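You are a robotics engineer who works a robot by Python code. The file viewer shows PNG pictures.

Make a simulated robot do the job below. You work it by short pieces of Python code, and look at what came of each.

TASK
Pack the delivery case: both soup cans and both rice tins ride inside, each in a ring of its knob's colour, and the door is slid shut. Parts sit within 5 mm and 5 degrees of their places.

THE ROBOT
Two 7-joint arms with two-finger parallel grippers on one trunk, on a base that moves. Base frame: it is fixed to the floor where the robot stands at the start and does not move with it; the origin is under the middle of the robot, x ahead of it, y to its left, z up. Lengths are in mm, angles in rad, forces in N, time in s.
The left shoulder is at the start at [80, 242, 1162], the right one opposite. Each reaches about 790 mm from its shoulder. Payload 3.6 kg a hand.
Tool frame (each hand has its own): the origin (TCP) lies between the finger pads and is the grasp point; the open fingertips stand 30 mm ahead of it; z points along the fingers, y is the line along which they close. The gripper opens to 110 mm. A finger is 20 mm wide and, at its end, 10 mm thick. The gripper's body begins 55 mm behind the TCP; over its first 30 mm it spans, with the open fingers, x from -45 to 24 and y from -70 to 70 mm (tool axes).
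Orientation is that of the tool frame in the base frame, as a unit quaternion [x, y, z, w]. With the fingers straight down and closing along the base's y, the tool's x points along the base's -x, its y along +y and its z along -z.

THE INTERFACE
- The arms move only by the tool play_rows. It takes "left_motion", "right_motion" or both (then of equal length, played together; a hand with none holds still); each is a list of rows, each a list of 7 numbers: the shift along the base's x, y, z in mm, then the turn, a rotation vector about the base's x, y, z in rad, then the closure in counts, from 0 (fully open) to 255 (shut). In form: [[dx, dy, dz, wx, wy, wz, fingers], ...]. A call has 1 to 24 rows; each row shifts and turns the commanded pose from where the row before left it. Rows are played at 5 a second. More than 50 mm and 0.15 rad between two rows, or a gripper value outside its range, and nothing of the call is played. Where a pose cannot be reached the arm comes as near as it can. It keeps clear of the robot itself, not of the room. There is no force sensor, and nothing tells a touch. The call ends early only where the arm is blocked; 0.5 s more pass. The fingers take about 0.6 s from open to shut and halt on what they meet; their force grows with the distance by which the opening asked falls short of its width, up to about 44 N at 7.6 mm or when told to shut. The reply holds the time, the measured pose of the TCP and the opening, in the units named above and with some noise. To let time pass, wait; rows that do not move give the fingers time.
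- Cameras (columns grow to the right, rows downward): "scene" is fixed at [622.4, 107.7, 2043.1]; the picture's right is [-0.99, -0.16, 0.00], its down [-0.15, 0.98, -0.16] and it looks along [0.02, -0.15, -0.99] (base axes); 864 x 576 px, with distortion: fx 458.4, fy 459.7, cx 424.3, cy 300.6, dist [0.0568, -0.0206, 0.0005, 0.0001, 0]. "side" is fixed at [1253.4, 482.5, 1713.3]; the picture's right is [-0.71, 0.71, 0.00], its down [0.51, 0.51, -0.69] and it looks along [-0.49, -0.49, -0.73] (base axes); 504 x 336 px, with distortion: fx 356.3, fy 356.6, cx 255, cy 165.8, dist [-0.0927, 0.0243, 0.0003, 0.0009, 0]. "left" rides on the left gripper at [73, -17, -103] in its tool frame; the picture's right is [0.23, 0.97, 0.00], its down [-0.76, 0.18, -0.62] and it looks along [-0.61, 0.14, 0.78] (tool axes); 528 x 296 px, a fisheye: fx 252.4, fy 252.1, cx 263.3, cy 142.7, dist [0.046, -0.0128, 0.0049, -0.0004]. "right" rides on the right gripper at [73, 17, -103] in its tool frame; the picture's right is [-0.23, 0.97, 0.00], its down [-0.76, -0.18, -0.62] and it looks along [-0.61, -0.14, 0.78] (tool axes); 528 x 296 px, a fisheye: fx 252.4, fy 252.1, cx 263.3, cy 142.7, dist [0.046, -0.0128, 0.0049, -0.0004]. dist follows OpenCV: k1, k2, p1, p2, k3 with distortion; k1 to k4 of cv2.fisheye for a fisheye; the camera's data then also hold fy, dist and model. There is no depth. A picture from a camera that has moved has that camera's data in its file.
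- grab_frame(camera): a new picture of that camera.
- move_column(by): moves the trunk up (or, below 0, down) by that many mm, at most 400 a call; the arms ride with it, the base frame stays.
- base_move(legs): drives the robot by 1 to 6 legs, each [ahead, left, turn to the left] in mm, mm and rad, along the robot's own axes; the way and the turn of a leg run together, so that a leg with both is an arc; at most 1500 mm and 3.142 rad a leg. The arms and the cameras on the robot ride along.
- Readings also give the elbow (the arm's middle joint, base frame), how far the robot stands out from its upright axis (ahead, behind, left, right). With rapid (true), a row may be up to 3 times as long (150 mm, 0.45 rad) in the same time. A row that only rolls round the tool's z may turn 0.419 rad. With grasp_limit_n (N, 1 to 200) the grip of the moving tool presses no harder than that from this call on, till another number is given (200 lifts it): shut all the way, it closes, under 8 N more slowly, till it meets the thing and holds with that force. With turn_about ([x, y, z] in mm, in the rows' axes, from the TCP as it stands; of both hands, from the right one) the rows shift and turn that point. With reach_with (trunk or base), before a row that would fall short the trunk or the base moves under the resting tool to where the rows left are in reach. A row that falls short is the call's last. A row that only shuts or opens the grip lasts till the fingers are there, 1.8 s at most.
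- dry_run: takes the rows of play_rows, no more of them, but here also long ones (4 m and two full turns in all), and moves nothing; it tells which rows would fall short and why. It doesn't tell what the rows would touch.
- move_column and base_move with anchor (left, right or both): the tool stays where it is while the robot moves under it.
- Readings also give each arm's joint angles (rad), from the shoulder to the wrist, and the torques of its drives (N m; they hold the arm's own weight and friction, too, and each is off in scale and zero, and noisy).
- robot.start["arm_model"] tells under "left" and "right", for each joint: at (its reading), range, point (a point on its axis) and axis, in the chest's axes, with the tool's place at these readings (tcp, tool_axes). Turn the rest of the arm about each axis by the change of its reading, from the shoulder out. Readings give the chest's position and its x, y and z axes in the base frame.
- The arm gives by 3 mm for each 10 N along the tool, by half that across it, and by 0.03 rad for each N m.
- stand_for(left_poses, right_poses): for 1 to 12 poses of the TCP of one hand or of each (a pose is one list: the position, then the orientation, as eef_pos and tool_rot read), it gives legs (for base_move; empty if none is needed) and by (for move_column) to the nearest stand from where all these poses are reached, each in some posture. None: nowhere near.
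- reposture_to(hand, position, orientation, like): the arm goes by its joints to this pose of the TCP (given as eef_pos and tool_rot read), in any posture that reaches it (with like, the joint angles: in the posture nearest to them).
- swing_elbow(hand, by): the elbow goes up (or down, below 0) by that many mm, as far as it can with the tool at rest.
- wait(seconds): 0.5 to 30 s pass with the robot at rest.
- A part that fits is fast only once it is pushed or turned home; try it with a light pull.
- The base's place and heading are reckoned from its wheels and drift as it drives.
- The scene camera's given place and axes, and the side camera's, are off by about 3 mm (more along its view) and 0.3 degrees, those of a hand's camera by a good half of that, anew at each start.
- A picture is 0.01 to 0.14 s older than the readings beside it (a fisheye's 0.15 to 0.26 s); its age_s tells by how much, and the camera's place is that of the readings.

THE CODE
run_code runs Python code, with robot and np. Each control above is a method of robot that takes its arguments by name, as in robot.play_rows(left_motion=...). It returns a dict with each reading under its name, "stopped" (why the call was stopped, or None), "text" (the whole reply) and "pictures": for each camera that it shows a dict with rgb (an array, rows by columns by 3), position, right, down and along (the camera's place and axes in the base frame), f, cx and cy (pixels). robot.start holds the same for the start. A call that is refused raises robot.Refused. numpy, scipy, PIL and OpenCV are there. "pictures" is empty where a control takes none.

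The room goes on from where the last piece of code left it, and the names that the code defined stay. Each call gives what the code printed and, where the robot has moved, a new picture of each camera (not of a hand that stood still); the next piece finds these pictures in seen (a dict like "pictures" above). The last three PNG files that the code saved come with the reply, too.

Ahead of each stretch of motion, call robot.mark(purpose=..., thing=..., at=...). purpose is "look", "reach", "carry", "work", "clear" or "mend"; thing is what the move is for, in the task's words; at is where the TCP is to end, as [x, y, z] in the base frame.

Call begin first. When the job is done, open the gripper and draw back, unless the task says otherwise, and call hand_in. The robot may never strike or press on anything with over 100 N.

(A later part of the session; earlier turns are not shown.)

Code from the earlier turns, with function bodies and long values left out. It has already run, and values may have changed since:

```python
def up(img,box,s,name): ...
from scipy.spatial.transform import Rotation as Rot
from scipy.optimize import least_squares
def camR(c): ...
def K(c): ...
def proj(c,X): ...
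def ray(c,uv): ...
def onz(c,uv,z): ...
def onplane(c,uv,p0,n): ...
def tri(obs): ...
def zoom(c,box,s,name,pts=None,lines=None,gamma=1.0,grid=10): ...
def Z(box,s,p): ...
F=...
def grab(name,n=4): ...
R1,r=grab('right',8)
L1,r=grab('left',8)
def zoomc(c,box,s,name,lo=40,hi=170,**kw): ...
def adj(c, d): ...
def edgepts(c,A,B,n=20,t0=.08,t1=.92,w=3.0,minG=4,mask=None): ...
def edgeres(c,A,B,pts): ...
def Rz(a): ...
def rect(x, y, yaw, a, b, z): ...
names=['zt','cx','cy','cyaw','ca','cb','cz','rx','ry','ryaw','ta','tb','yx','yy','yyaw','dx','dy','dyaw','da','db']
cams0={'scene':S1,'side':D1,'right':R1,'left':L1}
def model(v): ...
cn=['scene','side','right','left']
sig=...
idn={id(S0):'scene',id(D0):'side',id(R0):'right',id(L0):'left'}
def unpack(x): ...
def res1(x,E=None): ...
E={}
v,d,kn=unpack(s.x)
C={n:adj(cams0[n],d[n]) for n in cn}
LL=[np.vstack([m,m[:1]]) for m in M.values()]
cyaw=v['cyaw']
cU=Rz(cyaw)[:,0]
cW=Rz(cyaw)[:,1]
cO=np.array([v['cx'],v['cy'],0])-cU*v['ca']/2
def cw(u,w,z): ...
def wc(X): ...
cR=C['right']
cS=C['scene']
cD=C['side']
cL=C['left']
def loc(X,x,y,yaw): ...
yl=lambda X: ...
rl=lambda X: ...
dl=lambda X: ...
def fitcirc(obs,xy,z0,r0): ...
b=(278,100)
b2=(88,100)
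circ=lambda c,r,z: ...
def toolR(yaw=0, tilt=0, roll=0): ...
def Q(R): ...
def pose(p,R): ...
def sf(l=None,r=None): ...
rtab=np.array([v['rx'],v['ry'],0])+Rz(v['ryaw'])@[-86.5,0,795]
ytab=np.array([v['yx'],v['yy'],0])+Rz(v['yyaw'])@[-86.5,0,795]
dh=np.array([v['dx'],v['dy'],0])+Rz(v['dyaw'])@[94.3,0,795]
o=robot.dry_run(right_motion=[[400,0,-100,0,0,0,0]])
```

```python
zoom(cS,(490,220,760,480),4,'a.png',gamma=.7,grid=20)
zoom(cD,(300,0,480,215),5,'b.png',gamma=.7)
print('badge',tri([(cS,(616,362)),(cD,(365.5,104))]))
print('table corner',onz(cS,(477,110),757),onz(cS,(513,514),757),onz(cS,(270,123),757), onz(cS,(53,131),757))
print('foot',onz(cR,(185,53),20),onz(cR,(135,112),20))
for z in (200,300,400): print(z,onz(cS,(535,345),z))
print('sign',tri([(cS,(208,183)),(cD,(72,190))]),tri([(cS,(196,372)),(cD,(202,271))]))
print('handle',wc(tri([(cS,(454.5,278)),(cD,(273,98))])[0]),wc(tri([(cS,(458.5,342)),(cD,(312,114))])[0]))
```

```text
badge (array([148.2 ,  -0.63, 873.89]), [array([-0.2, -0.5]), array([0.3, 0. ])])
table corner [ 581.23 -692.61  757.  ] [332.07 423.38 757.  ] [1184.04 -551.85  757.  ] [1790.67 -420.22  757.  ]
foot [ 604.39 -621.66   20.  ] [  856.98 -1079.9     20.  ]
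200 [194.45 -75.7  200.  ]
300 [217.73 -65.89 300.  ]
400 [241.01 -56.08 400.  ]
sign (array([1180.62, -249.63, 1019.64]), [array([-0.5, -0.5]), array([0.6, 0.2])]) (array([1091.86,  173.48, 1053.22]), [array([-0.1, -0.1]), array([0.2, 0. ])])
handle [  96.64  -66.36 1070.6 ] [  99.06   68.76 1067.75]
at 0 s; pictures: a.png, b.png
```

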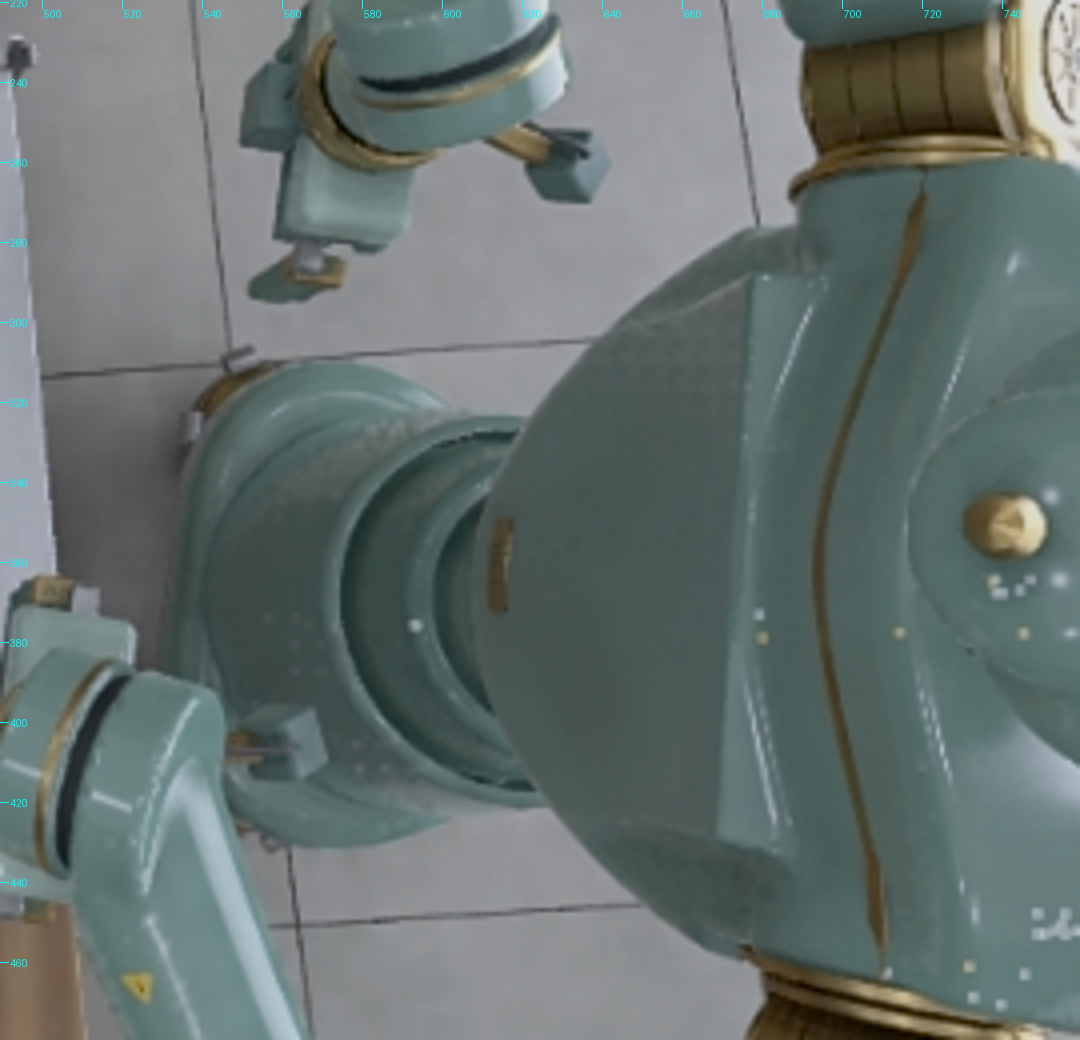

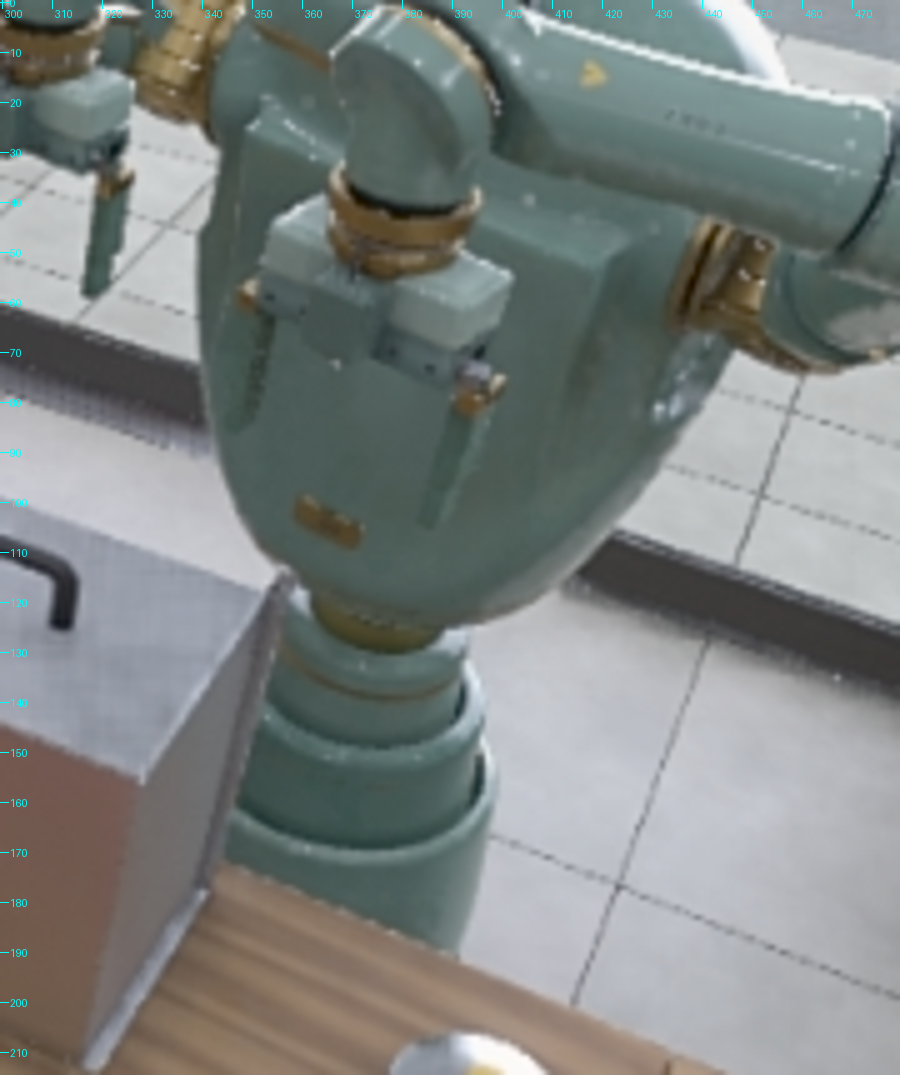

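```python
AM=robot.start['arm_model']
def fk(side,q,chest=None):
    m=AM[side]; R=np.eye(3); t=np.zeros(3); pts=[]; axs=[]
    for i in range(7):
        p=np.array(m['point'][i]); a=np.array(m['axis'][i]); a=a/np.linalg.norm(a)
        pts.append(R@p+t); axs.append(R@a)
        Ri=Rot.from_rotvec(a*(q[i]-m['at'][i])).as_matrix()
        t=R@(p-Ri@p)+t; R=R@Ri
    tcp=R@np.array(m['tcp'])+t; Rt=R@np.array(m['tool_axes']).T
    pts=np.array(pts); axs=np.array(axs)
    if chest is not None:
        cp,cR_=chest; pts=pts@cR_.T+cp; axs=axs@cR_.T; tcp=cR_@tcp+cp; Rt=cR_@Rt
    return tcp,Rt,pts,axs
def chest_of(r): return np.array(r['chest position']),np.array(r['chest axes']).T
st=robot.start
for sd in('left','right'):
    t,Rt,pts,axs=fk(sd,st[sd+'_joint angles'],chest_of(st)); print(t,st[sd+'_eef_pos']); print(pts)
def dr(**kw):
    return robot.dry_run(**kw)['text']
for dx,dz in [(200,-300),(250,-300),(300,-300),(350,-300),(400,-300),(450,-300),(500,-400),(400,-500),(500,-600)]:
    print(dx,dz,dr(right_motion=[[dx,-88,dz,0,0,0,0]]))
```

```text
[ 482.82  140.27 1190.26] [482.5, 140.3, 1189.8]
[[  79.76  174.3  1161.65]
 [  79.76  242.3  1161.65]
 [ 145.73  287.99 1209.85]
 [ 314.2   369.7  1326.03]
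 [ 381.86  306.33 1353.53]
 [ 482.45  140.46 1380.18]
 [ 482.59  140.34 1325.19]]
[ 381.05 -153.83 1158.89] [382.1, -153.8, 1159.4]
[[  79.76 -173.1  1161.65]
 [  79.76 -241.1  1161.65]
 [ 137.33 -302.68 1202.25]
 [ 288.39 -424.64 1306.51]
 [ 334.18 -342.98 1330.64]
 [ 381.29 -153.81 1348.87]
 [ 381.22 -153.82 1293.9 ]]
200 -300 every row is in reach
250 -300 right hand would fall short: row 1 (row 1: joint 7 at its end (1 is at the shoulder); short by 16.0 mm and 0.0 rad; another posture of the arm reaches the last pose; with reach_with the robot looks for a place from which the rows are in reach)
300 -300 right hand would fall short: row 1 (row 1: joint 7 at its end (1 is at the shoulder); short by 83.0 mm and 0.0 rad; the last pose is in reach with the trunk moved by -150.0 mm; with reach_with the robot looks for a place from which the rows are in reach)
350 -300 right hand would fall short: row 1 (row 1: joint 7 at its end (1 is at the shoulder); short by 147.0 mm and 0.0 rad; the last pose is in reach with the trunk moved by -150.0 mm; with reach_with the robot looks for a place from which the rows are in reach)
400 -300 right hand would fall short: row 1 (row 1: joint 7 at its end (1 is at the shoulder); short by 207.0 mm and 0.0 rad; no clear posture reaches the last pose from here; it does with the base 100.0 mm ahead and 0.0 to the left and the trunk moved by -150.0; with reach_with the robot looks for a place from which the rows are in reach)
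450 -300 right hand would fall short: row 1 (row 1: joint 7 at its end (1 is at the shoulder); short by 262.0 mm and 0.0 rad; no clear posture reaches the last pose from here; it does with the base 200.0 mm ahead and 0.0 to the left and the trunk moved by -150.0; with reach_with the robot looks for a place from which the rows are in reach)
500 -400 right hand would fall short: row 1 (row 1: joint 7 at its end (1 is at the shoulder); short by 330.0 mm and 0.0 rad; no clear posture reaches the last pose from here; it does with the base 200.0 mm ahead and 0.0 to the left and the trunk moved by -150.0; with reach_with the robot looks for a place from which the rows are in reach)
400 -500 right hand would fall short: row 1 (row 1: joint 7 at its end (1 is at the shoulder); short by 245.0 mm and 0.0 rad; the last pose is in reach with the trunk moved by -250.0 mm; with reach_with the robot looks for a place from which the rows are in reach)
500 -600 right hand would fall short: row 1 (row 1: joint 7 at its end (1 is at the shoulder); short by 389.0 mm and 0.0 rad; no clear posture reaches the last pose from here; it does with the base 300.0 mm ahead and 0.0 to the left and the trunk moved by -150.0; with reach_with the robot looks for a place from which the rows are in reach)
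at 0 s; pictures: scene, side
```

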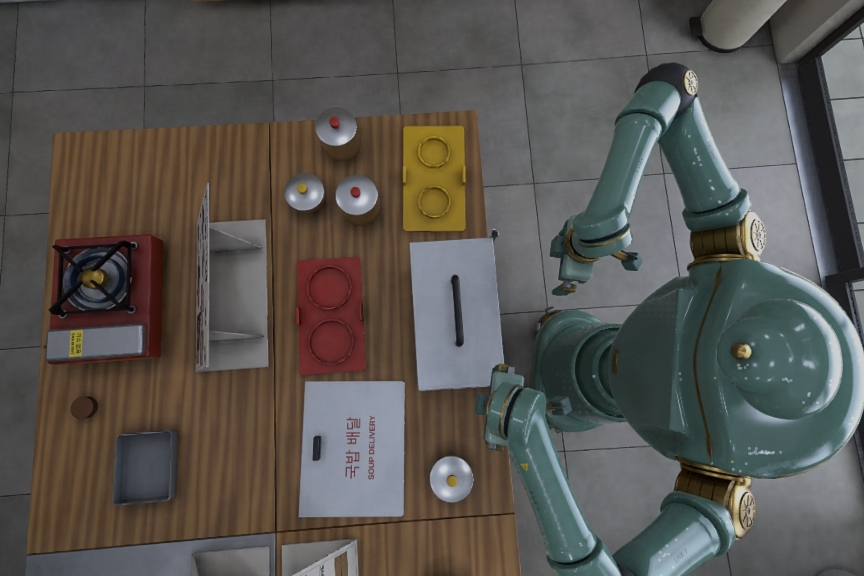

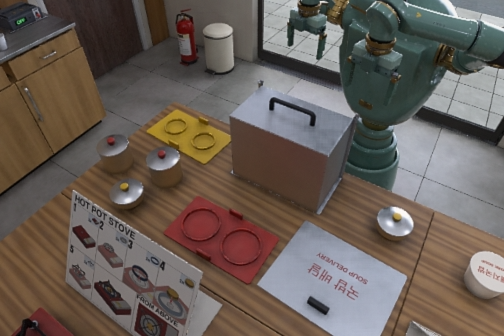

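```python
def rotv(a,th):
    Kk=np.array([[0,-a[2],a[1]],[a[2],0,-a[0]],[-a[1],a[0],0]]); return np.eye(3)+np.sin(th)*Kk+(1-np.cos(th))*Kk@Kk
AMn={s:dict(p=np.array(AM[s]['point']),a=np.array(AM[s]['axis'])/np.linalg.norm(AM[s]['axis'],axis=1)[:,None],at=np.array(AM[s]['at']),rng=np.array(AM[s]['range']),tcp=np.array(AM[s]['tcp']),T=Rot.from_matrix(np.array(AM[s]['tool_axes']).T).as_matrix()) for s in AM}
def fk(side,q,chest):
    m=AMn[side]; cp,R=chest; t=np.array(cp,float); pts=np.zeros((7,3)); axs=np.zeros((7,3))
    for i in range(7):
        p=m['p'][i];a=m['a'][i]; pts[i]=R@p+t; axs[i]=R@a
        Ri=rotv(a,q[i]-m['at'][i]); t=R@(p-Ri@p)+t; R=R@Ri
    return R@m['tcp']+t,R@m['T'],pts,axs
def rv(R): return Rot.from_matrix(R).as_rotvec()
def ik(side,q,p,R,chest,it=60,lim=False,elz=None):
    q=np.array(q,float); rng=AMn[side]['rng']
    for k in range(it):
        t,Rt,pts,axs=fk(side,q,chest)
        e=np.r_[(p-t)/300,rv(R@Rt.T)]
        J=np.vstack([np.cross(axs,t-pts).T/300,axs.T])
        if elz is not None:
            Je=np.cross(axs,pts[3]-pts)[:,2]/300; Je[3:]=0
            J=np.vstack([J,.15*Je]); e=np.r_[e,.15*(elz-pts[3,2])/300]
        dq=J.T@np.linalg.solve(J@J.T+1e-3*np.eye(len(e)),e)
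        n=np.abs(dq).max()
        if n>.3: dq*=.3/n
        q+=dq
        q[3]=np.clip(q[3],*rng[3])
        if lim: q=np.clip(q,rng[:,0],rng[:,1])
        if n<1e-4: break
    t,Rt,pts,axs=fk(side,q,chest)
    return q,np.linalg.norm(p-t),pts
ch0=chest_of(st)
def chest_at(u,w,hd,ch=None):
    cp,cR_=ch0 if ch is None else ch
    Rr=Rz(cyaw+hd); return cw(u,w,0)+Rr@cp,Rr@cR_
def wrap(q): return (np.array(q)+np.pi)%(2*np.pi)-np.pi
qR0=np.array(st['right_joint angles']); qL0=np.array(st['left_joint angles'])
def branches(side,q,p,R,chest,elz=None):
    out=[]
    for sg in(1,-1):
        best=None
        for q5 in(-2,0,2):
            for q7 in (-2,0,2):
                qq=np.array(q,float); qq[4]=q5; qq[5]=sg*1.6; qq[6]=q7
                s_,e,pts=ik(side,qq,p,R,chest,elz=elz); s_[4:]=wrap(s_[4:])
                if np.sign(s_[5])==sg and s_[1]<1.9 and (best is None or e+np.abs(s_[:4]-q[:4]).sum()<best[3]): best=(s_,e,pts,e+np.abs(s_[:4]-q[:4]).sum())
            if best is not None and best[1]<1: break
        out.append(best)
    return out
T40=.70
def knobTCP(k,hd,t=T40):
    R=toolR(hd,t); tip=np.array(k)+[0,0,-8]; return tip-27*R[:,2],R
def show(nm,side,q,p,R,chest,elz=None):
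    for b in branches(side,q,np.array(p,float),R,chest,elz):
        if b: print(f'{nm:10s}',b[0],'err %.0f'%b[1],'elbow',wc(b[2][3]).round(),'wrist',wc(b[2][5]).round())
Wst=(-430,-230,.40); chW=chest_at(*Wst); chT=chest_at(-320,-130,.5)
print('shoulders',wc(fk('right',qR0,chW)[2][1]),wc(fk('left',qL0,chW)[2][1]))
for sgn in(1,-1):
    print('tab yaw',sgn)
    show('rtab','right',qR0,rtab,toolR(v['ryaw']+sgn*np.pi/2),chT,1180)
    show('ins0','right',qR0,cw(-190,0,800),toolR(cyaw+sgn*np.pi/2),chW,1150)
    show('ins1','right',qR0,cw(-95,0,945),toolR(cyaw+sgn*np.pi/2),chW,1220)
    show('ytab','right',qR0,ytab,toolR(v['yyaw']+sgn*np.pi/2),chW,1180)
for nm,hd in(('redknobB',.2),('redknobA',0),('yknobA',.2)):
    show(nm,'right',qR0,*knobTCP(kn[nm],hd),chW,1130)
for w,z in((77,888),(-77,888),(-77,991)):
    show('place','right',qR0,*knobTCP(cw(-15,w,z),cyaw),chW,1150)
show('yB','left',qL0,*knobTCP(kn['yknobB'],cyaw+.6),chW,1130)
show('placeL','left',qL0,*knobTCP(cw(-15,77,991),cyaw),chW,1150)
```

```text
shoulders [-262.65 -421.01 1161.65] [-450.89   24.23 1161.65]
tab yaw 1
rtab       [ 1.86  0.01 -3.14  0.91 -0.25  0.91  1.82] err 0 elbow [ 142. -156. 1169.] wrist [339. -51. 985.]
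rtab       [ 1.86  0.01 -3.14  0.91 -2.91 -0.91 -0.84] err 0 elbow [ 142. -156. 1169.] wrist [339. -51. 985.]
ins0       [ 1.75 -0.33 -2.15  1.6  -1.89  1.15 -2.7 ] err 0 elbow [ -47. -194. 1150.] wrist [-190.    0.  990.]
ins0       [ 1.75 -0.33 -2.15  1.6   1.88 -1.15  1.07] err 0 elbow [ -47. -194. 1150.] wrist [-190.    0.  990.]
ins1       [ 1.96 -0.06 -1.87  1.63 -1.79  1.48 -3.12] err 0 elbow [  -0. -260. 1220.] wrist [ -95.    0. 1135.]
ins1       [ 1.96 -0.06 -1.87  1.63  2.21 -1.48  0.88] err 0 elbow [  -0. -260. 1220.] wrist [ -95.    0. 1135.]
ytab       [ 2.09  1.2  -2.68  2.15 -2.22  1.01  2.78] err 0 elbow [ -35. -636. 1180.] wrist [  23. -430.  985.]
ytab       [ 2.09  1.2  -2.68  2.15  1.46 -1.01  0.18] err 0 elbow [ -35. -636. 1180.] wrist [  23. -430.  985.]
tab yaw -1
rtab       [ 1.86  0.01 -3.14  0.91 -0.25  0.91 -1.32] err 0 elbow [ 142. -156. 1169.] wrist [339. -51. 985.]
rtab       [ 1.86  0.01 -3.14  0.91 -2.91 -0.91  2.3 ] err 0 elbow [ 142. -156. 1169.] wrist [339. -51. 985.]
ins0       [ 1.75 -0.33 -2.15  1.6  -1.89  1.15  0.44] err 0 elbow [ -47. -194. 1150.] wrist [-190.   -0.  990.]
ins0       [ 1.75 -0.33 -2.15  1.6   1.88 -1.15 -2.07] err 0 elbow [ -47. -194. 1150.] wrist [-190.   -0.  990.]
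ins1       [ 1.96 -0.06 -1.87  1.63 -1.79  1.48  0.02] err 0 elbow [  -0. -260. 1220.] wrist [ -95.   -0. 1135.]
ins1       [ 1.96 -0.06 -1.87  1.63  2.21 -1.48 -2.26] err 0 elbow [  -0. -260. 1220.] wrist [ -95.   -0. 1135.]
ytab       [ 2.09  1.2  -2.68  2.15 -2.22  1.01 -0.36] err 0 elbow [ -35. -636. 1180.] wrist [  23. -430.  985.]
ytab       [ 2.09  1.2  -2.68  2.15  1.46 -1.01 -2.96] err 0 elbow [ -35. -636. 1180.] wrist [  23. -430.  985.]
redknobB   [ 1.61  0.97 -1.79  1.53 -2.67  1.13 -2.1 ] err 0 elbow [  14. -565. 1130.] wrist [ 188. -354. 1036.]
redknobB   [ 1.61  0.97 -1.79  1.54  1.09 -1.13  1.66] err 0 elbow [  14. -565. 1130.] wrist [ 188. -354. 1036.]
redknobA   [ 1.56  1.16 -1.74  1.21 -2.37  0.87 -2.35] err 0 elbow [ -20. -617. 1130.] wrist [ 239. -526. 1036.]
redknobA   [ 1.56  1.16 -1.74  1.21  1.23 -0.87  1.25] err 0 elbow [ -20. -617. 1130.] wrist [ 238. -526. 1036.]
yknobA     [ 1.52  0.36 -2.87  0.15 -0.42  0.59  3.11] err 22 elbow [  37. -407. 1070.] wrist [ 316. -396.  996.]
yknobA     [ 1.5   0.36 -2.94  0.11  3.1  -0.61  0.28] err 24 elbow [  35. -408. 1064.] wrist [ 316. -399.  996.]
place      [ 1.74 -0.4  -1.98  1.24 -2.65  1.87 -1.59] err 0 elbow [ -65. -178. 1150.] wrist [-155.   77. 1046.]
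place      [ 1.74 -0.4  -1.98  1.24  1.68 -1.87  2.74] err 0 elbow [ -65. -178. 1150.] wrist [-155.   77. 1046.]
place      [ 1.74  0.03 -1.96  1.98 -2.96  2.17 -1.48] err 0 elbow [  19. -284. 1150.] wrist [-155.  -77. 1046.]
place      [ 1.74  0.03 -1.96  1.98  1.69 -2.17 -3.11] err 0 elbow [  19. -284. 1150.] wrist [-155.  -77. 1046.]
place      [ 1.7   0.1  -1.59  2.05  2.9   2.79 -2.15] err 0 elbow [  27. -302. 1150.] wrist [-155.  -77. 1149.]
place      [ 1.7   0.1  -1.59  2.06  2.22 -2.79 -2.84] err 0 elbow [  27. -302. 1150.] wrist [-155.  -77. 1149.]
yB         [ 1.69  0.49 -2.25  0.86 -1.9   0.54 -2.32] err 0 elbow [-239.  253. 1130.] wrist [  7. 318. 992.]
yB         [ 1.69  0.5  -2.25  0.86  1.52 -0.54  1.1 ] err 0 elbow [-239.  253. 1130.] wrist [  7. 318. 992.]
placeL     [ 1.69  0.85 -1.56  2.29 -2.67  1.47 -2.42] err 0 elbow [-325.  311. 1150.] wrist [-155.   77. 1149.]
placeL     [ 1.69  0.85 -1.56  2.29  1.32 -1.47  1.58] err 0 elbow [-325.  311. 1150.] wrist [-155.   77. 1149.]
at 0 s; pictures: none, as the robot has not moved
```

```python
def sweep(side,q,p,R,chest,sg,zs):
    best=None
    qq=np.array(q,float)
    for elz in zs:
        s_,e,pts=ik(side,qq,np.array(p,float),R,chest,elz=elz,it=40); qq=s_.copy(); s_[4:]=wrap(s_[4:])
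        rng=AMn[side]['rng']; m=np.minimum(s_-rng[:,0],rng[:,1]-s_).min()
        sc=m-e/20
        if best is None or sc>best[0]: best=(sc,s_,e,pts)
    return best
qa=np.array([1.8,.4,-1.8,1.5,-2.3,1.3,-1.8])
import time
def evalW(W,pr=False):
    ch=chest_at(*W); out=[]
    L=[('ins0',cw(-190,0,800),toolR(cyaw-np.pi/2)),('ins1',cw(-100,0,945),toolR(cyaw-np.pi/2)),('ytab',ytab,toolR(v['yyaw']-np.pi/2)),
       ('rA',*knobTCP(kn['redknobA'],0)),('rB',*knobTCP(kn['redknobB'],.3)),('pL',*knobTCP(cw(-15,77,888),cyaw+.35)),('pR',*knobTCP(cw(-15,-77,888),cyaw+.25)),('pU',*knobTCP(cw(-20,-77,1000),cyaw+.2)),('push',*knobTCP(cw(5,0,780),cyaw+.2))]
    for nm,p,R in L:
        q=qa.copy(); q[6]=0 if nm in('ins0','ins1','ytab') else -1.8
        b=sweep('right',q,p,R,ch,1,[1100,1170,1240,1310]); out.append(b[0])
        if pr: print(nm,round(b[0],2),b[1],round(b[2]),wc(b[3][3]).round())
    return np.round(out,2)
for W in [(-430,-230,.4),(-450,-170,.3),(-450,-230,.3),(-450,-120,.3),(-430,-170,.15),(-430,-100,.15),(-470,-120,.45)]:
    print(W,evalW(W))
evalW((-450,-150,.3),True)
```

```text
(-430, -230, 0.4) [ 0.17  0.38  0.36  0.35  0.35  0.13  0.21  0.15 -0.  ]
(-450, -170, 0.3) [0.26 0.45 0.52 0.22 0.37 0.14 0.1  0.25 0.09]
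(-450, -230, 0.3) [0.09 0.27 0.5  0.41 0.38 0.03 0.26 0.39 0.07]
(-450, -120, 0.3) [ 0.39  0.56  0.54 -0.04  0.4   0.21  0.02  0.09  0.09]
(-430, -170, 0.15) [ 0.08  0.26  0.54  0.21  0.37  0.03  0.16  0.34 -0.03]
(-430, -100, 0.15) [ 0.26  0.47  0.57 -0.02  0.36  0.09  0.09  0.11  0.09]
(-470, -120, 0.45) [ 0.47  0.45  0.56 -0.11  0.37  0.24 -0.04 -0.1   0.01]
ins0 0.31 [ 1.58 -0.09 -2.02  1.83 -2.26  1.43  0.34] 0 [ -30. -215. 1100.]
ins1 0.51 [ 1.78  0.11 -1.69  1.84 -2.1   1.74 -0.09] 0 [  -2. -270. 1170.]
ytab 0.53 [ 0.8   1.38 -1.14  1.98 -2.33  1.42 -0.98] 0 [-156. -627. 1100.]
rA 0.13 [ 1.42  0.94 -1.43  0.74 -2.14  0.82 -2.87] 0 [ -44. -522. 1100.]
rB 0.37 [ 1.42  0.95 -1.48  1.34 -2.5   0.97 -2.53] 0 [ -46. -525. 1100.]
pL 0.12 [ 2.07 -0.28 -2.23  1.74 -2.45  1.3  -1.28] 0 [ -64. -169. 1240.]
pR 0.06 [ 2.33 -0.2  -2.5   2.25 -2.62  1.19 -0.7 ] 0 [ -74. -202. 1310.]
pU 0.18 [ 2.28  0.22 -2.02  2.33 -2.49  1.67 -1.37] 0 [ -30. -316. 1310.]
push 0.09 [ 1.84 -0.25 -2.47  1.74 -2.68  1.33 -0.99] 0 [ -46. -178. 1170.]
at 0 s; pictures: none, as the robot has not moved
```

```python
print(tri([(cS,(677,288)),(cD,(351.5,22.5))]),tri([(cS,(668,426)),(cD,(421,51))]))
print([onz(cS,(608,362),z) for z in (800,850,900)], [onz(cS,(716,352),z) for z in (1300,1350)], onz(cS,(694,358),1220))
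def evalW(W,pr=False,t=.7):
    ch=chest_at(*W); out=[]
    L=[('ins0',cw(-200,0,800),toolR(cyaw-np.pi/2)),('over',cw(-200,0,1110),toolR(cyaw-np.pi/2)),('ins1',cw(-100,0,945),toolR(cyaw-np.pi/2)),('ytab',ytab,toolR(v['yyaw']-np.pi/2)),('ypass',cw(-200,-320,830),toolR(cyaw-np.pi/2)),
       ('rB',*knobTCP(kn['redknobB'],.2,t)),('pL',*knobTCP(cw(-15,77,888),cyaw+.45,t)),('pR',*knobTCP(cw(-15,-77,888),cyaw+.3,t)),('pU',*knobTCP(cw(-20,-77,1000),cyaw+.3,t)),('push',*knobTCP(cw(5,0,780),cyaw+.2,t))]
    for nm,p,R in L:
        q=qa.copy(); q[6]=0 if nm in('ins0','ins1','ytab','over','ypass') else -1.8
        b=sweep('right',q,p,R,ch,1,[1050,1100,1170,1240,1310]); out.append(b[0])
        if pr: print(nm,round(b[0],2),b[1],round(b[2]),wc(b[3][3]).round())
    return np.round(out,2)
for W in [(-490,-60,.2),(-490,-120,.2),(-490,-60,.0),(-490,-120,0.1),(-490,-180,.2)]:
    print(W,evalW(W),evalW(W,t=.55)[5:])
evalW((-490,-120,.2),True)
```

```text
(array([ 165.13, -127.49, 1169.42]), [array([1. , 1.9]), array([-1.2, -0.1])]) (array([ 158.97,  132.35, 1161.22]), [array([1.6, 3.4]), array([-2.,  0.])])
[array([138.18,  -2.76, 800.  ]), array([157.72,   1.58, 850.  ]), array([177.25,   5.92, 900.  ])] [array([ 168.86,   -2.11, 1300.  ]), array([ 199.51,    5.11, 1350.  ])] [ 156.34    2.84 1220.  ]
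(-490, -60, 0.2) [ 0.49  0.23  0.57  0.69 -1.34  0.17  0.2  -0.09  0.09 -0.01] [-0.1   0.37  0.18  0.18  0.17]
(-490, -120, 0.2) [ 0.38  0.24  0.51  0.65 -1.52  0.33  0.18  0.04  0.24  0.08] [-0.02  0.34  0.29  0.33  0.17]
(-490, -60, 0.0) [ 0.37  0.24  0.45  0.76  0.04 -0.62  0.14  0.03  0.28  0.08] [-1.48  0.3   0.32  0.38  0.17]
(-490, -120, 0.1) [ 0.31  0.24  0.38  0.69 -0.33  0.19  0.19  0.1   0.33  0.05] [-0.3   0.23  0.36  0.43  0.16]
(-490, -180, 0.2) [ 0.23  0.23  0.32  0.63 -0.66  0.44  0.15  0.18  0.42  0.05] [0.08 0.15 0.37 0.51 0.23]
ins0 0.38 [ 1.4   0.01 -1.85  1.82 -2.48  1.68  0.01] 0 [ -83. -258. 1050.]
over 0.24 [ 2.23  0.04 -1.52  1.88  2.62 -1.8  -2.13] 0 [ -97. -270. 1310.]
ins1 0.51 [ 1.78  0.11 -1.69  1.74 -2.09  1.74 -0.28] 0 [ -56. -284. 1170.]
ytab 0.65 [ 1.27  1.21 -1.55  1.72 -2.21  1.4  -1.15] 0 [-187. -592. 1100.]
ypass -1.52 [ 0.62  1.23 -1.13  2.51 -2.87  1.86 -0.66] 30 [-241. -606. 1050.]
rB 0.33 [ 1.5   0.65 -1.55  0.9  -2.31  0.89 -2.67] 0 [ -77. -451. 1100.]
pL 0.18 [ 2.07 -0.22 -2.26  1.72 -2.48  1.11 -1.38] 0 [ -98. -194. 1240.]
pR 0.04 [ 2.06  0.18 -2.31  2.18 -2.83  1.39 -1.3 ] 0 [ -62. -315. 1240.]
pU 0.24 [ 2.29  0.31 -2.1   2.27 -2.5   1.41 -1.52] 0 [ -88. -356. 1310.]
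push 0.08 [ 1.84 -0.23 -2.49  1.66 -2.67  1.19 -1.07] 0 [ -87. -195. 1170.]
at 0 s; pictures: none, as the robot has not moved
```

```python
last=dict(st)
def upd(r,pr=True):
    global last
    for k,a in r.items():
        if k not in('pictures','text','stopped'): last[k]=a
    if pr:
        print('t',r.get('clock'),'stopped',r.get('stopped'))
        for s_ in('left','right'):
            print(' ',s_,'pos',last[s_+'_eef_pos'],'case',wc(o2w(last[s_+'_eef_pos'])).round(1),'w',last[s_+'_grip_width'],'q',last[s_+'_joint angles'],'elb',wc(o2w(last[s_+'_elbow'])).round())
    return r
ODO=np.zeros(3) # world = Rz(th)*(odo - P0) + P0 + (dx,dy)
P0=np.array([475.,-60,0])
def o2w(p,O=None):
    O=ODO if O is None else O; return Rz(O[2])@(np.array(p,float)-P0)+P0+[O[0],O[1],0]
def w2o(p,O=None):
    O=ODO if O is None else O; return Rz(-O[2])@(np.array(p,float)-P0-[O[0],O[1],0])+P0
def leg_to(u,w,hd):
    x,y,h=last['robot x, y, heading']; T=w2o(cw(u,w,0)); th=cyaw+hd-ODO[2]-h
    dlt=(Rz(-h)@(T-[x,y,0]))[:2]
    if abs(th)>1e-4:
        A=np.array([[np.sin(th),-(1-np.cos(th))],[1-np.cos(th),np.sin(th)]])/th; dlt=np.linalg.solve(A,dlt)
    return [float(dlt[0]),float(dlt[1]),float(th)]
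lg=leg_to(-275,-70,.3); print(lg)
robot.mark(purpose='reach',thing='red tray',at=[float(a) for a in rtab])
r=upd(robot.base_move(legs=[lg])); print(r['text'])
```

```text
[171.11589887714905, -241.8441973350223, 0.5234670538694228]
t 3.1 stopped None
  left pos [572.0, 176.3, 1190.1] case [ 145.7  211.  1190.1] w 109.9 q [2.37, 0.51, -1.766, 1.552, 2.838, -2.112, 1.749] elb [ -87.  376. 1325.]
  right pos [632.4, -128.9, 1158.8] case [ 138.2 -100.  1158.8] w 109.9 q [2.354, 0.719, -1.641, 2.035, -1.693, 2.047, -2.503] elb [ 133. -387. 1305.]
clock: 3.1
left_eef_pos: [572.0, 176.3, 1190.1]
left_tool_rot: [-0.262, 0.965, 0.0, 0.0]
left_grip_width: 109.9
left_joint angles: [2.37, 0.51, -1.766, 1.552, 2.838, -2.112, 1.749]
left_joint torques: [19.54, -0.48, 7.26, -2.26, -0.08, 0.0, 0.08]
left_elbow: [308.9, 286.8, 1325.4]
right_eef_pos: [632.4, -128.9, 1158.8]
right_tool_rot: [-0.261, 0.965, -0.001, -0.001]
right_grip_width: 109.9
right_joint angles: [2.354, 0.719, -1.641, 2.035, -1.693, 2.047, -2.503]
right_joint torques: [15.94, -1.18, 5.21, -2.69, 0.07, 0.08, 0.02]
right_elbow: [689.5, -409.8, 1305.1]
trunk travel left (down, up): [-278.0, 485.0]
robot x, y, heading: [223.5, -185.5, 0.529]
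stands out: [539.0, 316.0, 439.0, 488.0]
chest position: [278.1, -157.6, 1165.3]
chest axes: [[0.8512, 0.4972, -0.1682], [-0.5043, 0.8635, 0.0001], [0.1453, 0.0848, 0.9857]]
at 3 s; pictures: scene, right, left, side
```

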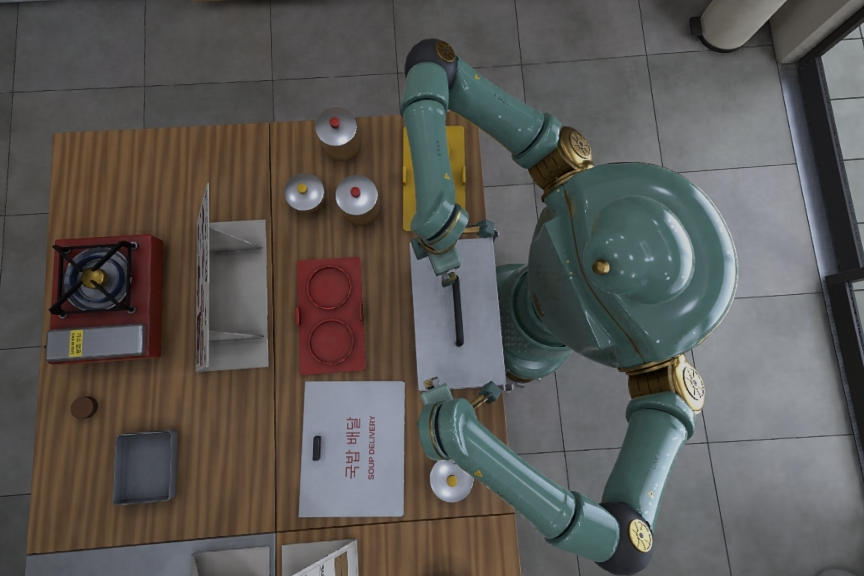

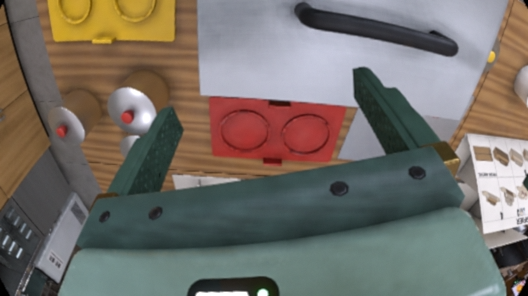

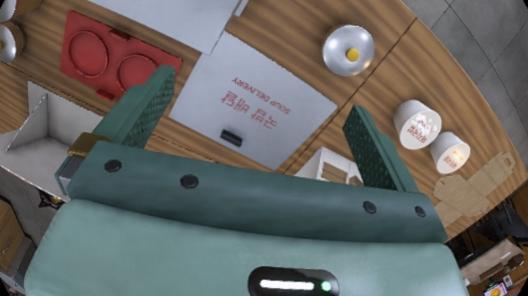

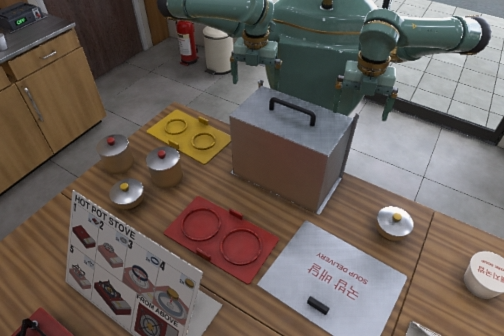

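```python
def tp(rd,s_): return np.array(rd[s_+'_eef_pos'],float),Rot.from_quat(rd[s_+'_tool_rot']).as_matrix()
for s_,c0 in(('right',R1),('left',L1)):
    for rd,c in((st,c0),(last,seen[s_])):
        p,R=tp(rd,s_); print(s_,R.T@(c['position']-p),(camR(c)@R).round(4).tolist())
R2,_=grab('right',4);L2,_=grab('left',4)
def wcam(c,O=None,dd=None):
    O=ODO if O is None else O
    n=c['name']; dd=d[n] if dd is None else dd
    c2=adj(c,dd)
    if n in('left','right'):
        c2['position']=o2w(c2['position'],O)
        for k in('right','down','along'): c2[k]=Rz(O[2])@c2[k]
    return c2
zoom(wcam(R2),(30,0,480,200),2.8,'a.png',lines=LL,grid=20)
zoom(wcam(L2),(30,0,400,200),3.2,'b.png',lines=LL,grid=20)
```

```text
right [  71.41   14.99 -104.19] [[-0.2266, 0.974, -0.0022], [-0.7617, -0.1786, -0.6228], [-0.607, -0.1394, 0.7824]]
right [  72.04   14.54 -103.04] [[-0.227, 0.9739, -0.0007], [-0.7609, -0.1778, -0.6241], [-0.6079, -0.1411, 0.7814]]
left [  72.8   -19.4  -101.85] [[0.2276, 0.9737, -0.0001], [-0.7624, 0.1781, -0.6221], [-0.6058, 0.1417, 0.7829]]
left [  73.44  -17.11 -103.1 ] [[0.227, 0.9739, -0.0005], [-0.761, 0.1771, -0.6241], [-0.6078, 0.142, 0.7813]]
at 3 s; pictures: a.png, b.png
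```

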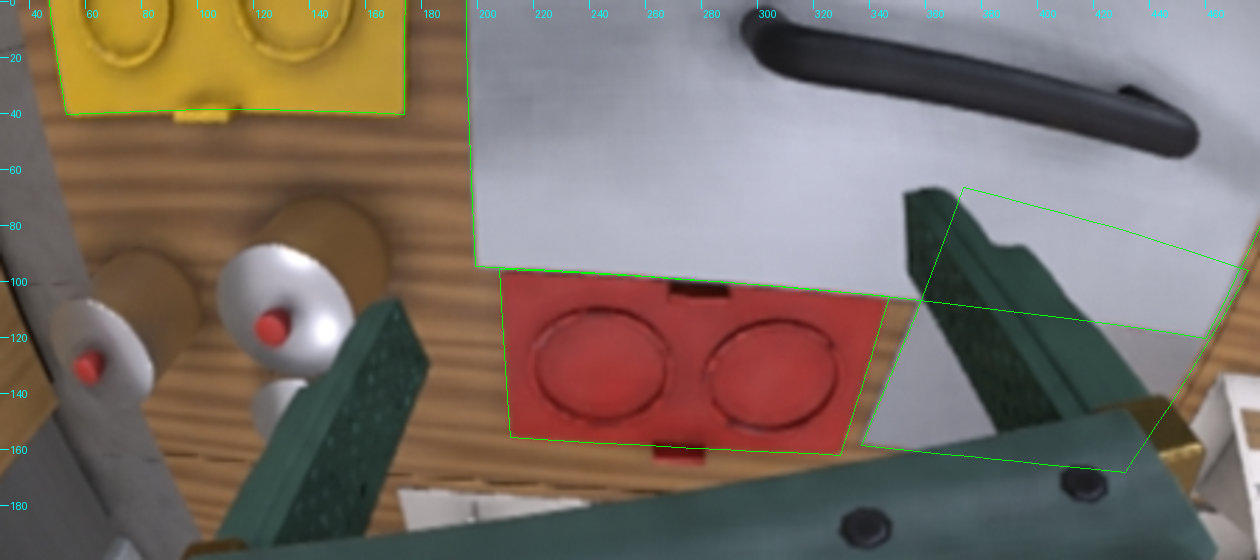

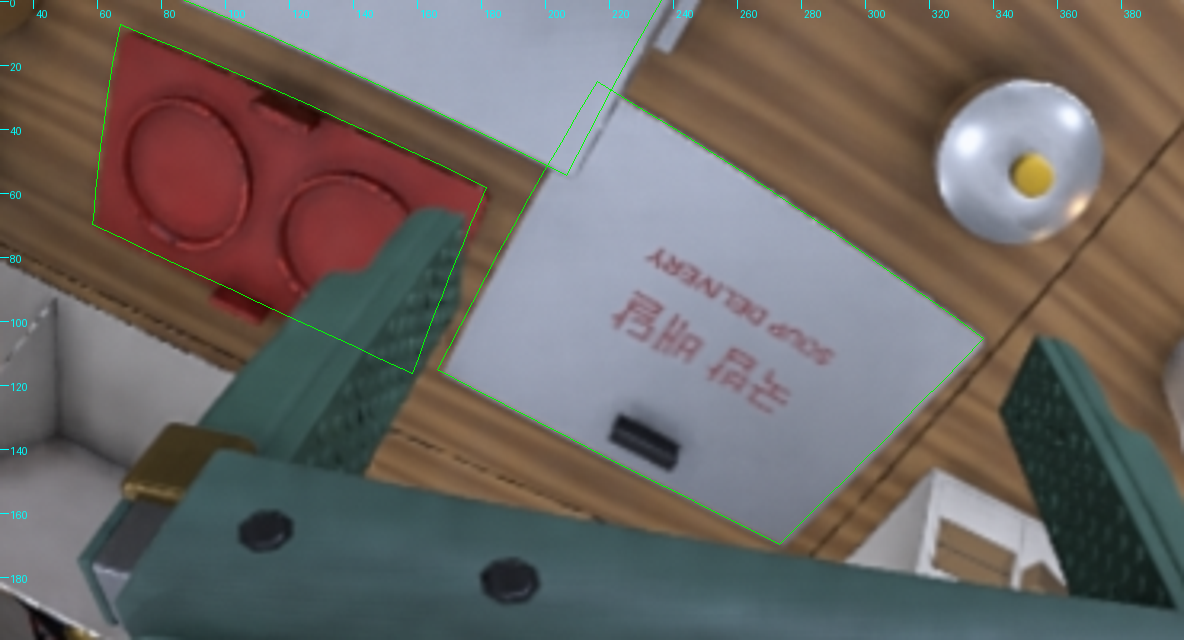

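```python
PV={k:np.array([float(a)]) for k,a in v.items()}; PR={}   # values, priors(mean,sigma)
for n in cn: PV['cam_'+n]=d[n].copy(); PR['cam_'+n]=(np.zeros(6),np.array(sig[n]))
for k in kn: PV[k]=kn[k].copy()
PICS={};OBS=[];EXTRA=[lambda V:[(V['yknobA'][2]-V['yknobB'][2])/.5,(V['redknobA'][2]-V['redknobB'][2])/.5]]
STAND=0
def newstand(sig_=(5,5,.008)):
    global STAND
    prev=STAND; STAND+=1; k='odo%d'%STAND
    PV[k]=PV['odo%d'%prev].copy() if prev else np.zeros(3)
    PR[k]=(PV[k].copy(),np.array(sig_))
def addpic(c,stand=None):
    i=len(PICS); PICS[i]=(c,STAND if stand is None else stand)
    if c['name'] in('left','right'): PV['pn%d'%i]=np.zeros(6); PR['pn%d'%i]=(np.zeros(6),np.array([.8,.8,.8,.0012,.0012,.0012]))
    return i
def pcam(i,V=None):
    V=PV if V is None else V; c,s_=PICS[i]; n=c['name']
    if n in('scene','side'): return adj(c,V['cam_'+n])
    return wcam(c,V['odo%d'%s_] if s_ else np.zeros(3),V['cam_'+n]+V['pn%d'%i])
class SV:
    def __init__(s,V): s.V=V
    def __getitem__(s,k): a=s.V[k]; return a[0] if len(a)==1 else a
def Mod(V): 
    g=SV(V); return model(g)
def fcorner(ob,i): return lambda V:Mod1(V,ob)[i]
def Mod1(V,ob):
    g=SV(V)
    if ob=='case': return rect(g['cx'],g['cy'],g['cyaw'],g['ca'],g['cb'],g['cz'])
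    if ob=='red': return rect(g['rx'],g['ry'],g['ryaw'],g['ta'],g['tb'],g['zt']+1)
    if ob=='yel': return rect(g['yx'],g['yy'],g['yyaw'],g['ta'],g['tb'],g['zt']+1)
    if ob=='door': return rect(g['dx'],g['dy'],g['dyaw'],g['da'],g['db'],g['zt'])
def fedge(ob,i): return lambda V:Mod1(V,ob)[[i,(i+1)%4]]
def addpt(i,f,uv,sg=.4): OBS.append(('p',i,f,np.array(uv,float),sg))
def addedge(i,f,t0=.08,t1=.92,w=2.5,sg=.3,n=12,mask=None):
    A,B=f(PV); pts=edgepts(pcam(i),A,B,t0=t0,t1=t1,n=n,w=w,mask=mask)
    if len(pts)>=3:
        r=edgeres(pcam(i),A,B,pts); t=np.array([q[0] for q in pts])
        from scipy.stats import theilslopes
        a,b=theilslopes(r,t,method='joint')[:2]; pts=[q for q,e in zip(pts,r-a*t-b) if abs(e)<.6]
    if len(pts)>=3: OBS.append(('e',i,f,pts,sg*np.sqrt(len(pts)/2)))
    return len(pts)
def solve(free=None,pics=None,pr=True):
    ob=[o for o in OBS if pics is None or o[1] in pics]
    free=list(PV) if free is None else free
    idx=np.cumsum([0]+[len(PV[k]) for k in free]); ps=sorted({o[1] for o in ob})
    def un(x):
        V=dict(PV); V.update({k:x[idx[j]:idx[j+1]] for j,k in enumerate(free)}); return V
    def f(x):
        V=un(x); Cc={i:pcam(i,V) for i in ps}; r=[]
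        for ty,i,g,dat,sg in ob:
            if ty=='p': r.append((proj(Cc[i],g(V))[0]-dat)/sg)
            elif ty=='e': A,B=g(V); r.append(edgeres(Cc[i],A,B,dat)/sg)
            else: r.append(np.atleast_1d(g(V,Cc[i]))/sg)
        for k in free:
            if k in PR: r.append((V[k]-PR[k][0])/PR[k][1])
        for e in EXTRA: r.append(e(V))
        return np.concatenate(r)
    s=least_squares(f,np.concatenate([PV[k] for k in free]),x_scale='jac',loss='soft_l1',max_nfev=15)
    PV.update(un(s.x)); sd=np.sqrt(np.diag(np.linalg.pinv(s.jac.T@s.jac)))
    SD={k:sd[idx[j]:idx[j+1]] for j,k in enumerate(free)}
    if pr:
        print('cost',round(s.cost,1),'n',len(s.fun))
        for k in free:
            if not k.startswith('pn'): print(k,np.array2string(PV[k],precision=4 if 'yaw' in k or 'odo' in k or 'cam' in k or k.startswith('P') else 1),'+-',np.array2string(SD[k],precision=3 if 'yaw' in k or k.startswith('P') else 1),end=' | ')
        print()
    sync(); return SD
def sync():
    global v,d,cyaw,cU,cW,cO,ODO
    g=SV(PV); v={k:g[k] for k in names}; d={n:PV['cam_'+n] for n in cn}
    cyaw=v['cyaw']; cU=Rz(cyaw)[:,0]; cW=Rz(cyaw)[:,1]; cO=np.array([v['cx'],v['cy'],0])-cU*v['ca']/2
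    ODO=PV['odo%d'%STAND].copy() if STAND else np.zeros(3)
pid={n:addpic(cams0[n]) for n in cn}
for k,o in F.items():
    for c,uv in o:
        if k in kn: addpt(pid[idn[id(c)]],(lambda k:lambda V:V[k])(k),uv,.4)
for (n,ob,i),pts in E.items():
    if len(pts)>2: OBS.append(('e',pid[n],fedge(ob,i),pts,.3*np.sqrt(len(pts)/2)))
newstand()
iR=addpic(R2);iL=addpic(L2)
for ob,i,a,b in [('case',2,.03,.15),('case',2,.3,.97),('case',3,.03,.6),('case',1,.6,.95),('red',1,.1,.9),('red',2,.05,.38),('red',2,.62,.95),('red',3,.1,.9),('yel',1,.5,.95),('yel',2,.05,.38),('yel',2,.62,.95),('yel',3,.05,.5),('door',3,.05,.7)]:
    print(addedge(iR,fedge(ob,i),a,b),end=' ')
for ob,i,a,b in [('case',2,.03,.5),('red',0,.05,.38),('red',0,.62,.95),('red',3,.1,.9),('red',2,.62,.95),('door',0,.1,.95),('door',1,.05,.95),('door',2,.05,.95),('door',3,.05,.6)]:
    print(addedge(iL,fedge(ob,i),a,b,w=3),end=' ')
addpt(iR,lambda V:V['redknobA'],Z((30,0),2.8,(87,368)),.6); addpt(iR,lambda V:V['redknobB'],Z((30,0),2.8,(271,329)),.6); addpt(iL,lambda V:V['yknobB'],Z((30,0),3.2,(1034,176)),.5)
t0=time.time(); solve(); print(time.time()-t0)
```

```text
12 9 9 6 12 12 12 12 10 12 11 12 10 10 12 10 12 11 12 12 12 12 cost 72.1 n 940
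zt [758.5] +- [3.2] | cx [568.8] +- [1.8] | cy [-40.2] +- [1.4] | cyaw [0.2199] +- [0.002] | ca [191.] +- [0.8] | cb [331.3] +- [1.3] | cz [1025.9] +- [2.4] | rx [903.2] +- [2.5] | ry [-16.6] +- [1.8] | ryaw [0.2216] +- [0.003] | ta [181.5] +- [0.8] | tb [321.9] +- [1.4] | yx [678.2] +- [2.3] | yy [-461.9] +- [2.7] | yyaw [0.1604] +- [0.003] | dx [776.2] +- [2.2] | dy [324.5] +- [2.] | dyaw [0.1549] +- [0.003] | da [272.3] +- [1.1] | db [345.] +- [1.4] | cam_scene [ 0.8863 -2.5192  2.4469 -0.0012  0.0039 -0.0007] +- [2.2 2.  3.1 0.  0.  0. ] | cam_side [-0.997   0.1706 -0.2388 -0.0032  0.0029 -0.0005] +- [2.4 2.3 3.6 0.  0.  0. ] | cam_right [ 0.2907 -1.9977  0.6355 -0.002   0.0022 -0.0003] +- [1.5 2.1 1.8 0.  0.  0. ] | cam_left [ 0.2513  1.9767 -1.2331 -0.0003  0.001  -0.0005] +- [1.4 2.  1.8 0.  0.  0. ] | redknobA [ 963.3 -524.   874.8] +- [3.  3.3 3.2] | redknobB [ 873.5 -339.3  874.8] +- [2.6 2.5 3.2] | yknobA [1029.4 -340.9  833.6] +- [3.  2.8 3.1] | yknobB [508.6 353.1 833.6] +- [2.  2.  3.1] | odo1 [ 0.0249 -0.8252 -0.0032] +- [1.3 1.4 0. ] | 
23.00615668296814
at 3 s; pictures: none, as the robot has not moved
```

```python
from scipy.spatial.transform import Slerp
CMD={}; GRIP={'left':0,'right':0}
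def resync(s_=None):
    for a in([s_] if s_ else['left','right']): CMD[a]=tp(last,a)
resync()
def cnt(width): return float(np.clip(255*(1-width/110),0,255))
def curve(s_,wps,step=42,ang=.135,smooth=.35,world=True):
    p0,R0_=CMD[s_]; Ps=[p0];Rs=[R0_];gs=[GRIP[s_]]
    for w_ in wps:
        p,R=w_[0],w_[1]
        Ps.append(w2o(p) if world else np.array(p,float)); Rs.append(Rs[-1] if R is None else (Rz(-ODO[2])@R if world else R)); gs.append(w_[2] if len(w_)>2 else gs[-1])
    Ps=np.array(Ps); seg=[max(np.linalg.norm(Ps[i+1]-Ps[i])/step,np.linalg.norm(rv(Rs[i+1]@Rs[i].T))/ang,1e-3) for i in range(len(Ps)-1)]
    S=np.r_[0,np.cumsum(seg)]; sl=Slerp(S,Rot.from_matrix(np.array(Rs)))
    def at(s):
        pos=lambda s:np.array([np.interp(s,S,Ps[:,k]) for k in range(3)])
        h=min(s,S[-1]-s,smooth*min(seg)*1.0 if len(seg)>1 else 0,2.0)
        p=np.mean([pos(s+o) for o in np.linspace(-h,h,9)],0)
        return p,sl(np.clip(s,0,S[-1])).as_matrix(),float(np.interp(s,S,gs))
    return S[-1],at
def mkrows(s_,L,at,n):
    wts=np.ones(n)
    if n>=4: wts[0]=.6; wts[-1]=.35; wts[-2]=.75
    ss=np.cumsum(wts)/wts.sum()*L; p,R=CMD[s_]; rows=[]; poses=[]
    for s in ss:
        p2,R2_,g=at(min(s,L)); rows.append([float(a) for a in np.r_[p2-p,rv(R2_@R.T),g]]); p,R=p2,R2_; poses.append((p,R,g))
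    return rows,poses
def plan(left=None,right=None,n=None,**kw):
    cv={s_:curve(s_,w_,**kw) for s_,w_ in(('left',left),('right',right)) if w_}
    L=max(c[0] for c in cv.values()); N=int(np.ceil(L)) if L<=3 else int(np.ceil(L+1.3))
    N=max(N,n or 1)
    return {s_:mkrows(s_,*cv[s_],N) for s_ in cv}
def dry(pl):
    N=len(next(iter(pl.values()))[0])
    if N<=24: return f'{N} rows: '+dr(**{s_+'_motion':a[0] for s_,a in pl.items()})
    out={}
    for s_,(rows,poses) in pl.items():
        ii=np.unique(np.linspace(0,N-1,24).round().astype(int)); p,R=CMD[s_]; rr=[]
        for i in ii:
            p2,R2_,g=poses[i]; rr.append([float(a) for a in np.r_[p2-p,rv(R2_@R.T),g]]); p,R=p2,R2_
        out[s_+'_motion']=rr
    return f'{N} rows (thinned): '+dr(**out)
def play(pl,**kw):
    N=len(next(iter(pl.values()))[0]); k=int(np.ceil(N/24)); cuts=np.linspace(0,N,k+1).round().astype(int)
    for a,b in zip(cuts[:-1],cuts[1:]):
        r=robot.play_rows(**{s_+'_motion':x[0][a:b] for s_,x in pl.items()},**kw); upd(r,pr=(b==N or bool(r['stopped'])))
        bad=bool(r['stopped'])
        for s_,x in pl.items():
            p,R,g=x[1][b-1]; CMD[s_]=(p,R); GRIP[s_]=g
            pm,Rm=tp(last,s_); e=pm-p; ea=rv(Rm@R.T)
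            if b==N or bad: print('  err',s_,e.round(1),np.round(ea*1000),'mrad')
            if np.linalg.norm(e)>8: bad=True
        if bad:
            print('!!',r['text']); return r
    extra=[l for l in r['text'].split('\n') if not any(l.startswith(k) for k in('clock','left_','right_','trunk','robot x','stands','chest'))]
    if extra: print(extra)
    return r
def simarm(s_,pl):
    q=np.array(last[s_+'_joint angles']); ch=chest_of(last)
    for i,(p,R,g) in enumerate(pl[s_][1]):
        q,e,pts=ik(s_,q,p,R,ch,lim=True)
        if i%3==2 or i==len(pl[s_][1])-1: print(i,q,round(e),'tcp',wc(o2w(p)).round(),'elb',wc(o2w(pts[3])).round())
def trayW(ob,u,w,z): 
    k='r' if ob=='red' else 'y'; return np.array([v[k+'x'],v[k+'y'],0])+Rz(v[k+'yaw'])@[u,w,z]
Rt=toolR(v['ryaw']-np.pi/2); tb=wc(trayW('red',-86.7,0,0)); print(tb)
pl=plan(right=[(cw(285,-62,1125),toolR(.529-1.1),cnt(70)),(cw(tb[0],tb[1],1010),toolR(v['ryaw']-np.pi/2+.15),cnt(45)),(cw(tb[0],tb[1],880),Rt,cnt(40))])
print(dry(pl)); simarm('right',pl)
```

```text
[340.32 -50.11   0.  ]
18 rows: every row is in reach
2 [ 2.31  0.67 -1.7   1.89 -1.76  2.04 -2.28] 0 tcp [ 183.  -90. 1149.] elb [ 141. -373. 1300.]
5 [ 2.25  0.61 -1.74  1.69 -1.82  2.03 -2.03] 0 tcp [ 234.  -76. 1137.] elb [ 152. -351. 1291.]
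8 [ 2.18  0.53 -1.76  1.48 -1.87  2.01 -1.78] 0 tcp [ 284.  -63. 1118.] elb [ 164. -324. 1277.]
11 [ 2.02  0.49 -1.76  1.37 -1.94  1.91 -1.41] 0 tcp [ 320.  -55. 1053.] elb [ 180. -308. 1236.]
14 [ 1.82  0.46 -1.74  1.28 -2.    1.76 -1.1 ] 0 tcp [340. -50. 964.] elb [ 189. -295. 1182.]
17 [ 1.66  0.44 -1.74  1.23 -2.06  1.61 -0.95] 0 tcp [340. -50. 880.] elb [ 188. -288. 1133.]
at 3 s; pictures: scene, side
```

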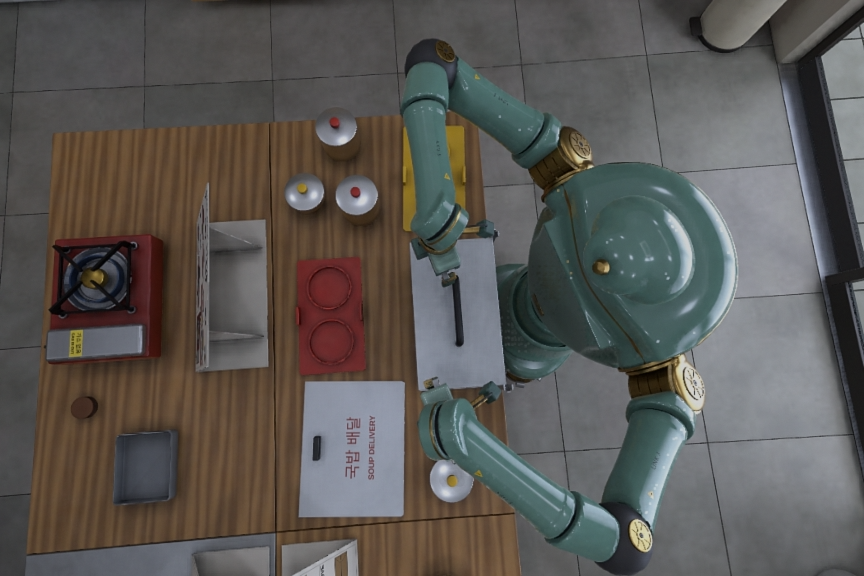

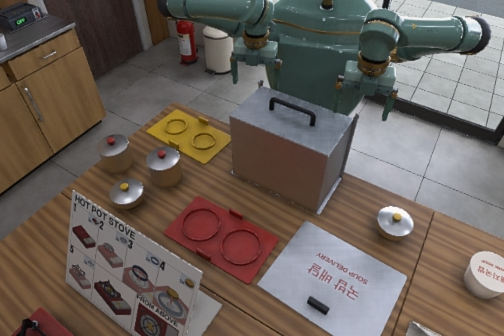

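```python
robot.mark(purpose='reach',thing='red tray',at=[float(a) for a in trayW('red',-86.7,0,795)])
r=play(pl)
R3,_=grab('right',4)
zoom(wcam(R3),(0,0,528,230),2.4,'a.png',lines=[np.vstack([m,m[:1]]) for m in Mod(PV).values()][1:2],grid=20)
```

```text
t 8.0 stopped None
  left pos [571.7, 176.4, 1190.1] case [ 146.1  209.4 1190.1] w 109.9 q [2.37, 0.51, -1.766, 1.552, 2.838, -2.112, 1.749] elb [ -83.  377. 1325.]
  right pos [818.5, -33.4, 881.2] case [340.3 -49.8 881.2] w 40.3 q [1.667, 0.435, -1.756, 1.236, -2.042, 1.611, -0.944] elb [ 189. -289. 1136.]
  err right [-0.1  0.3  1.2] [-4.  1.  3.] mrad
["right joints allow a turn about the tool's z of: [4.189, -2.094]"]
at 8 s; pictures: scene, right, side, a.png
```

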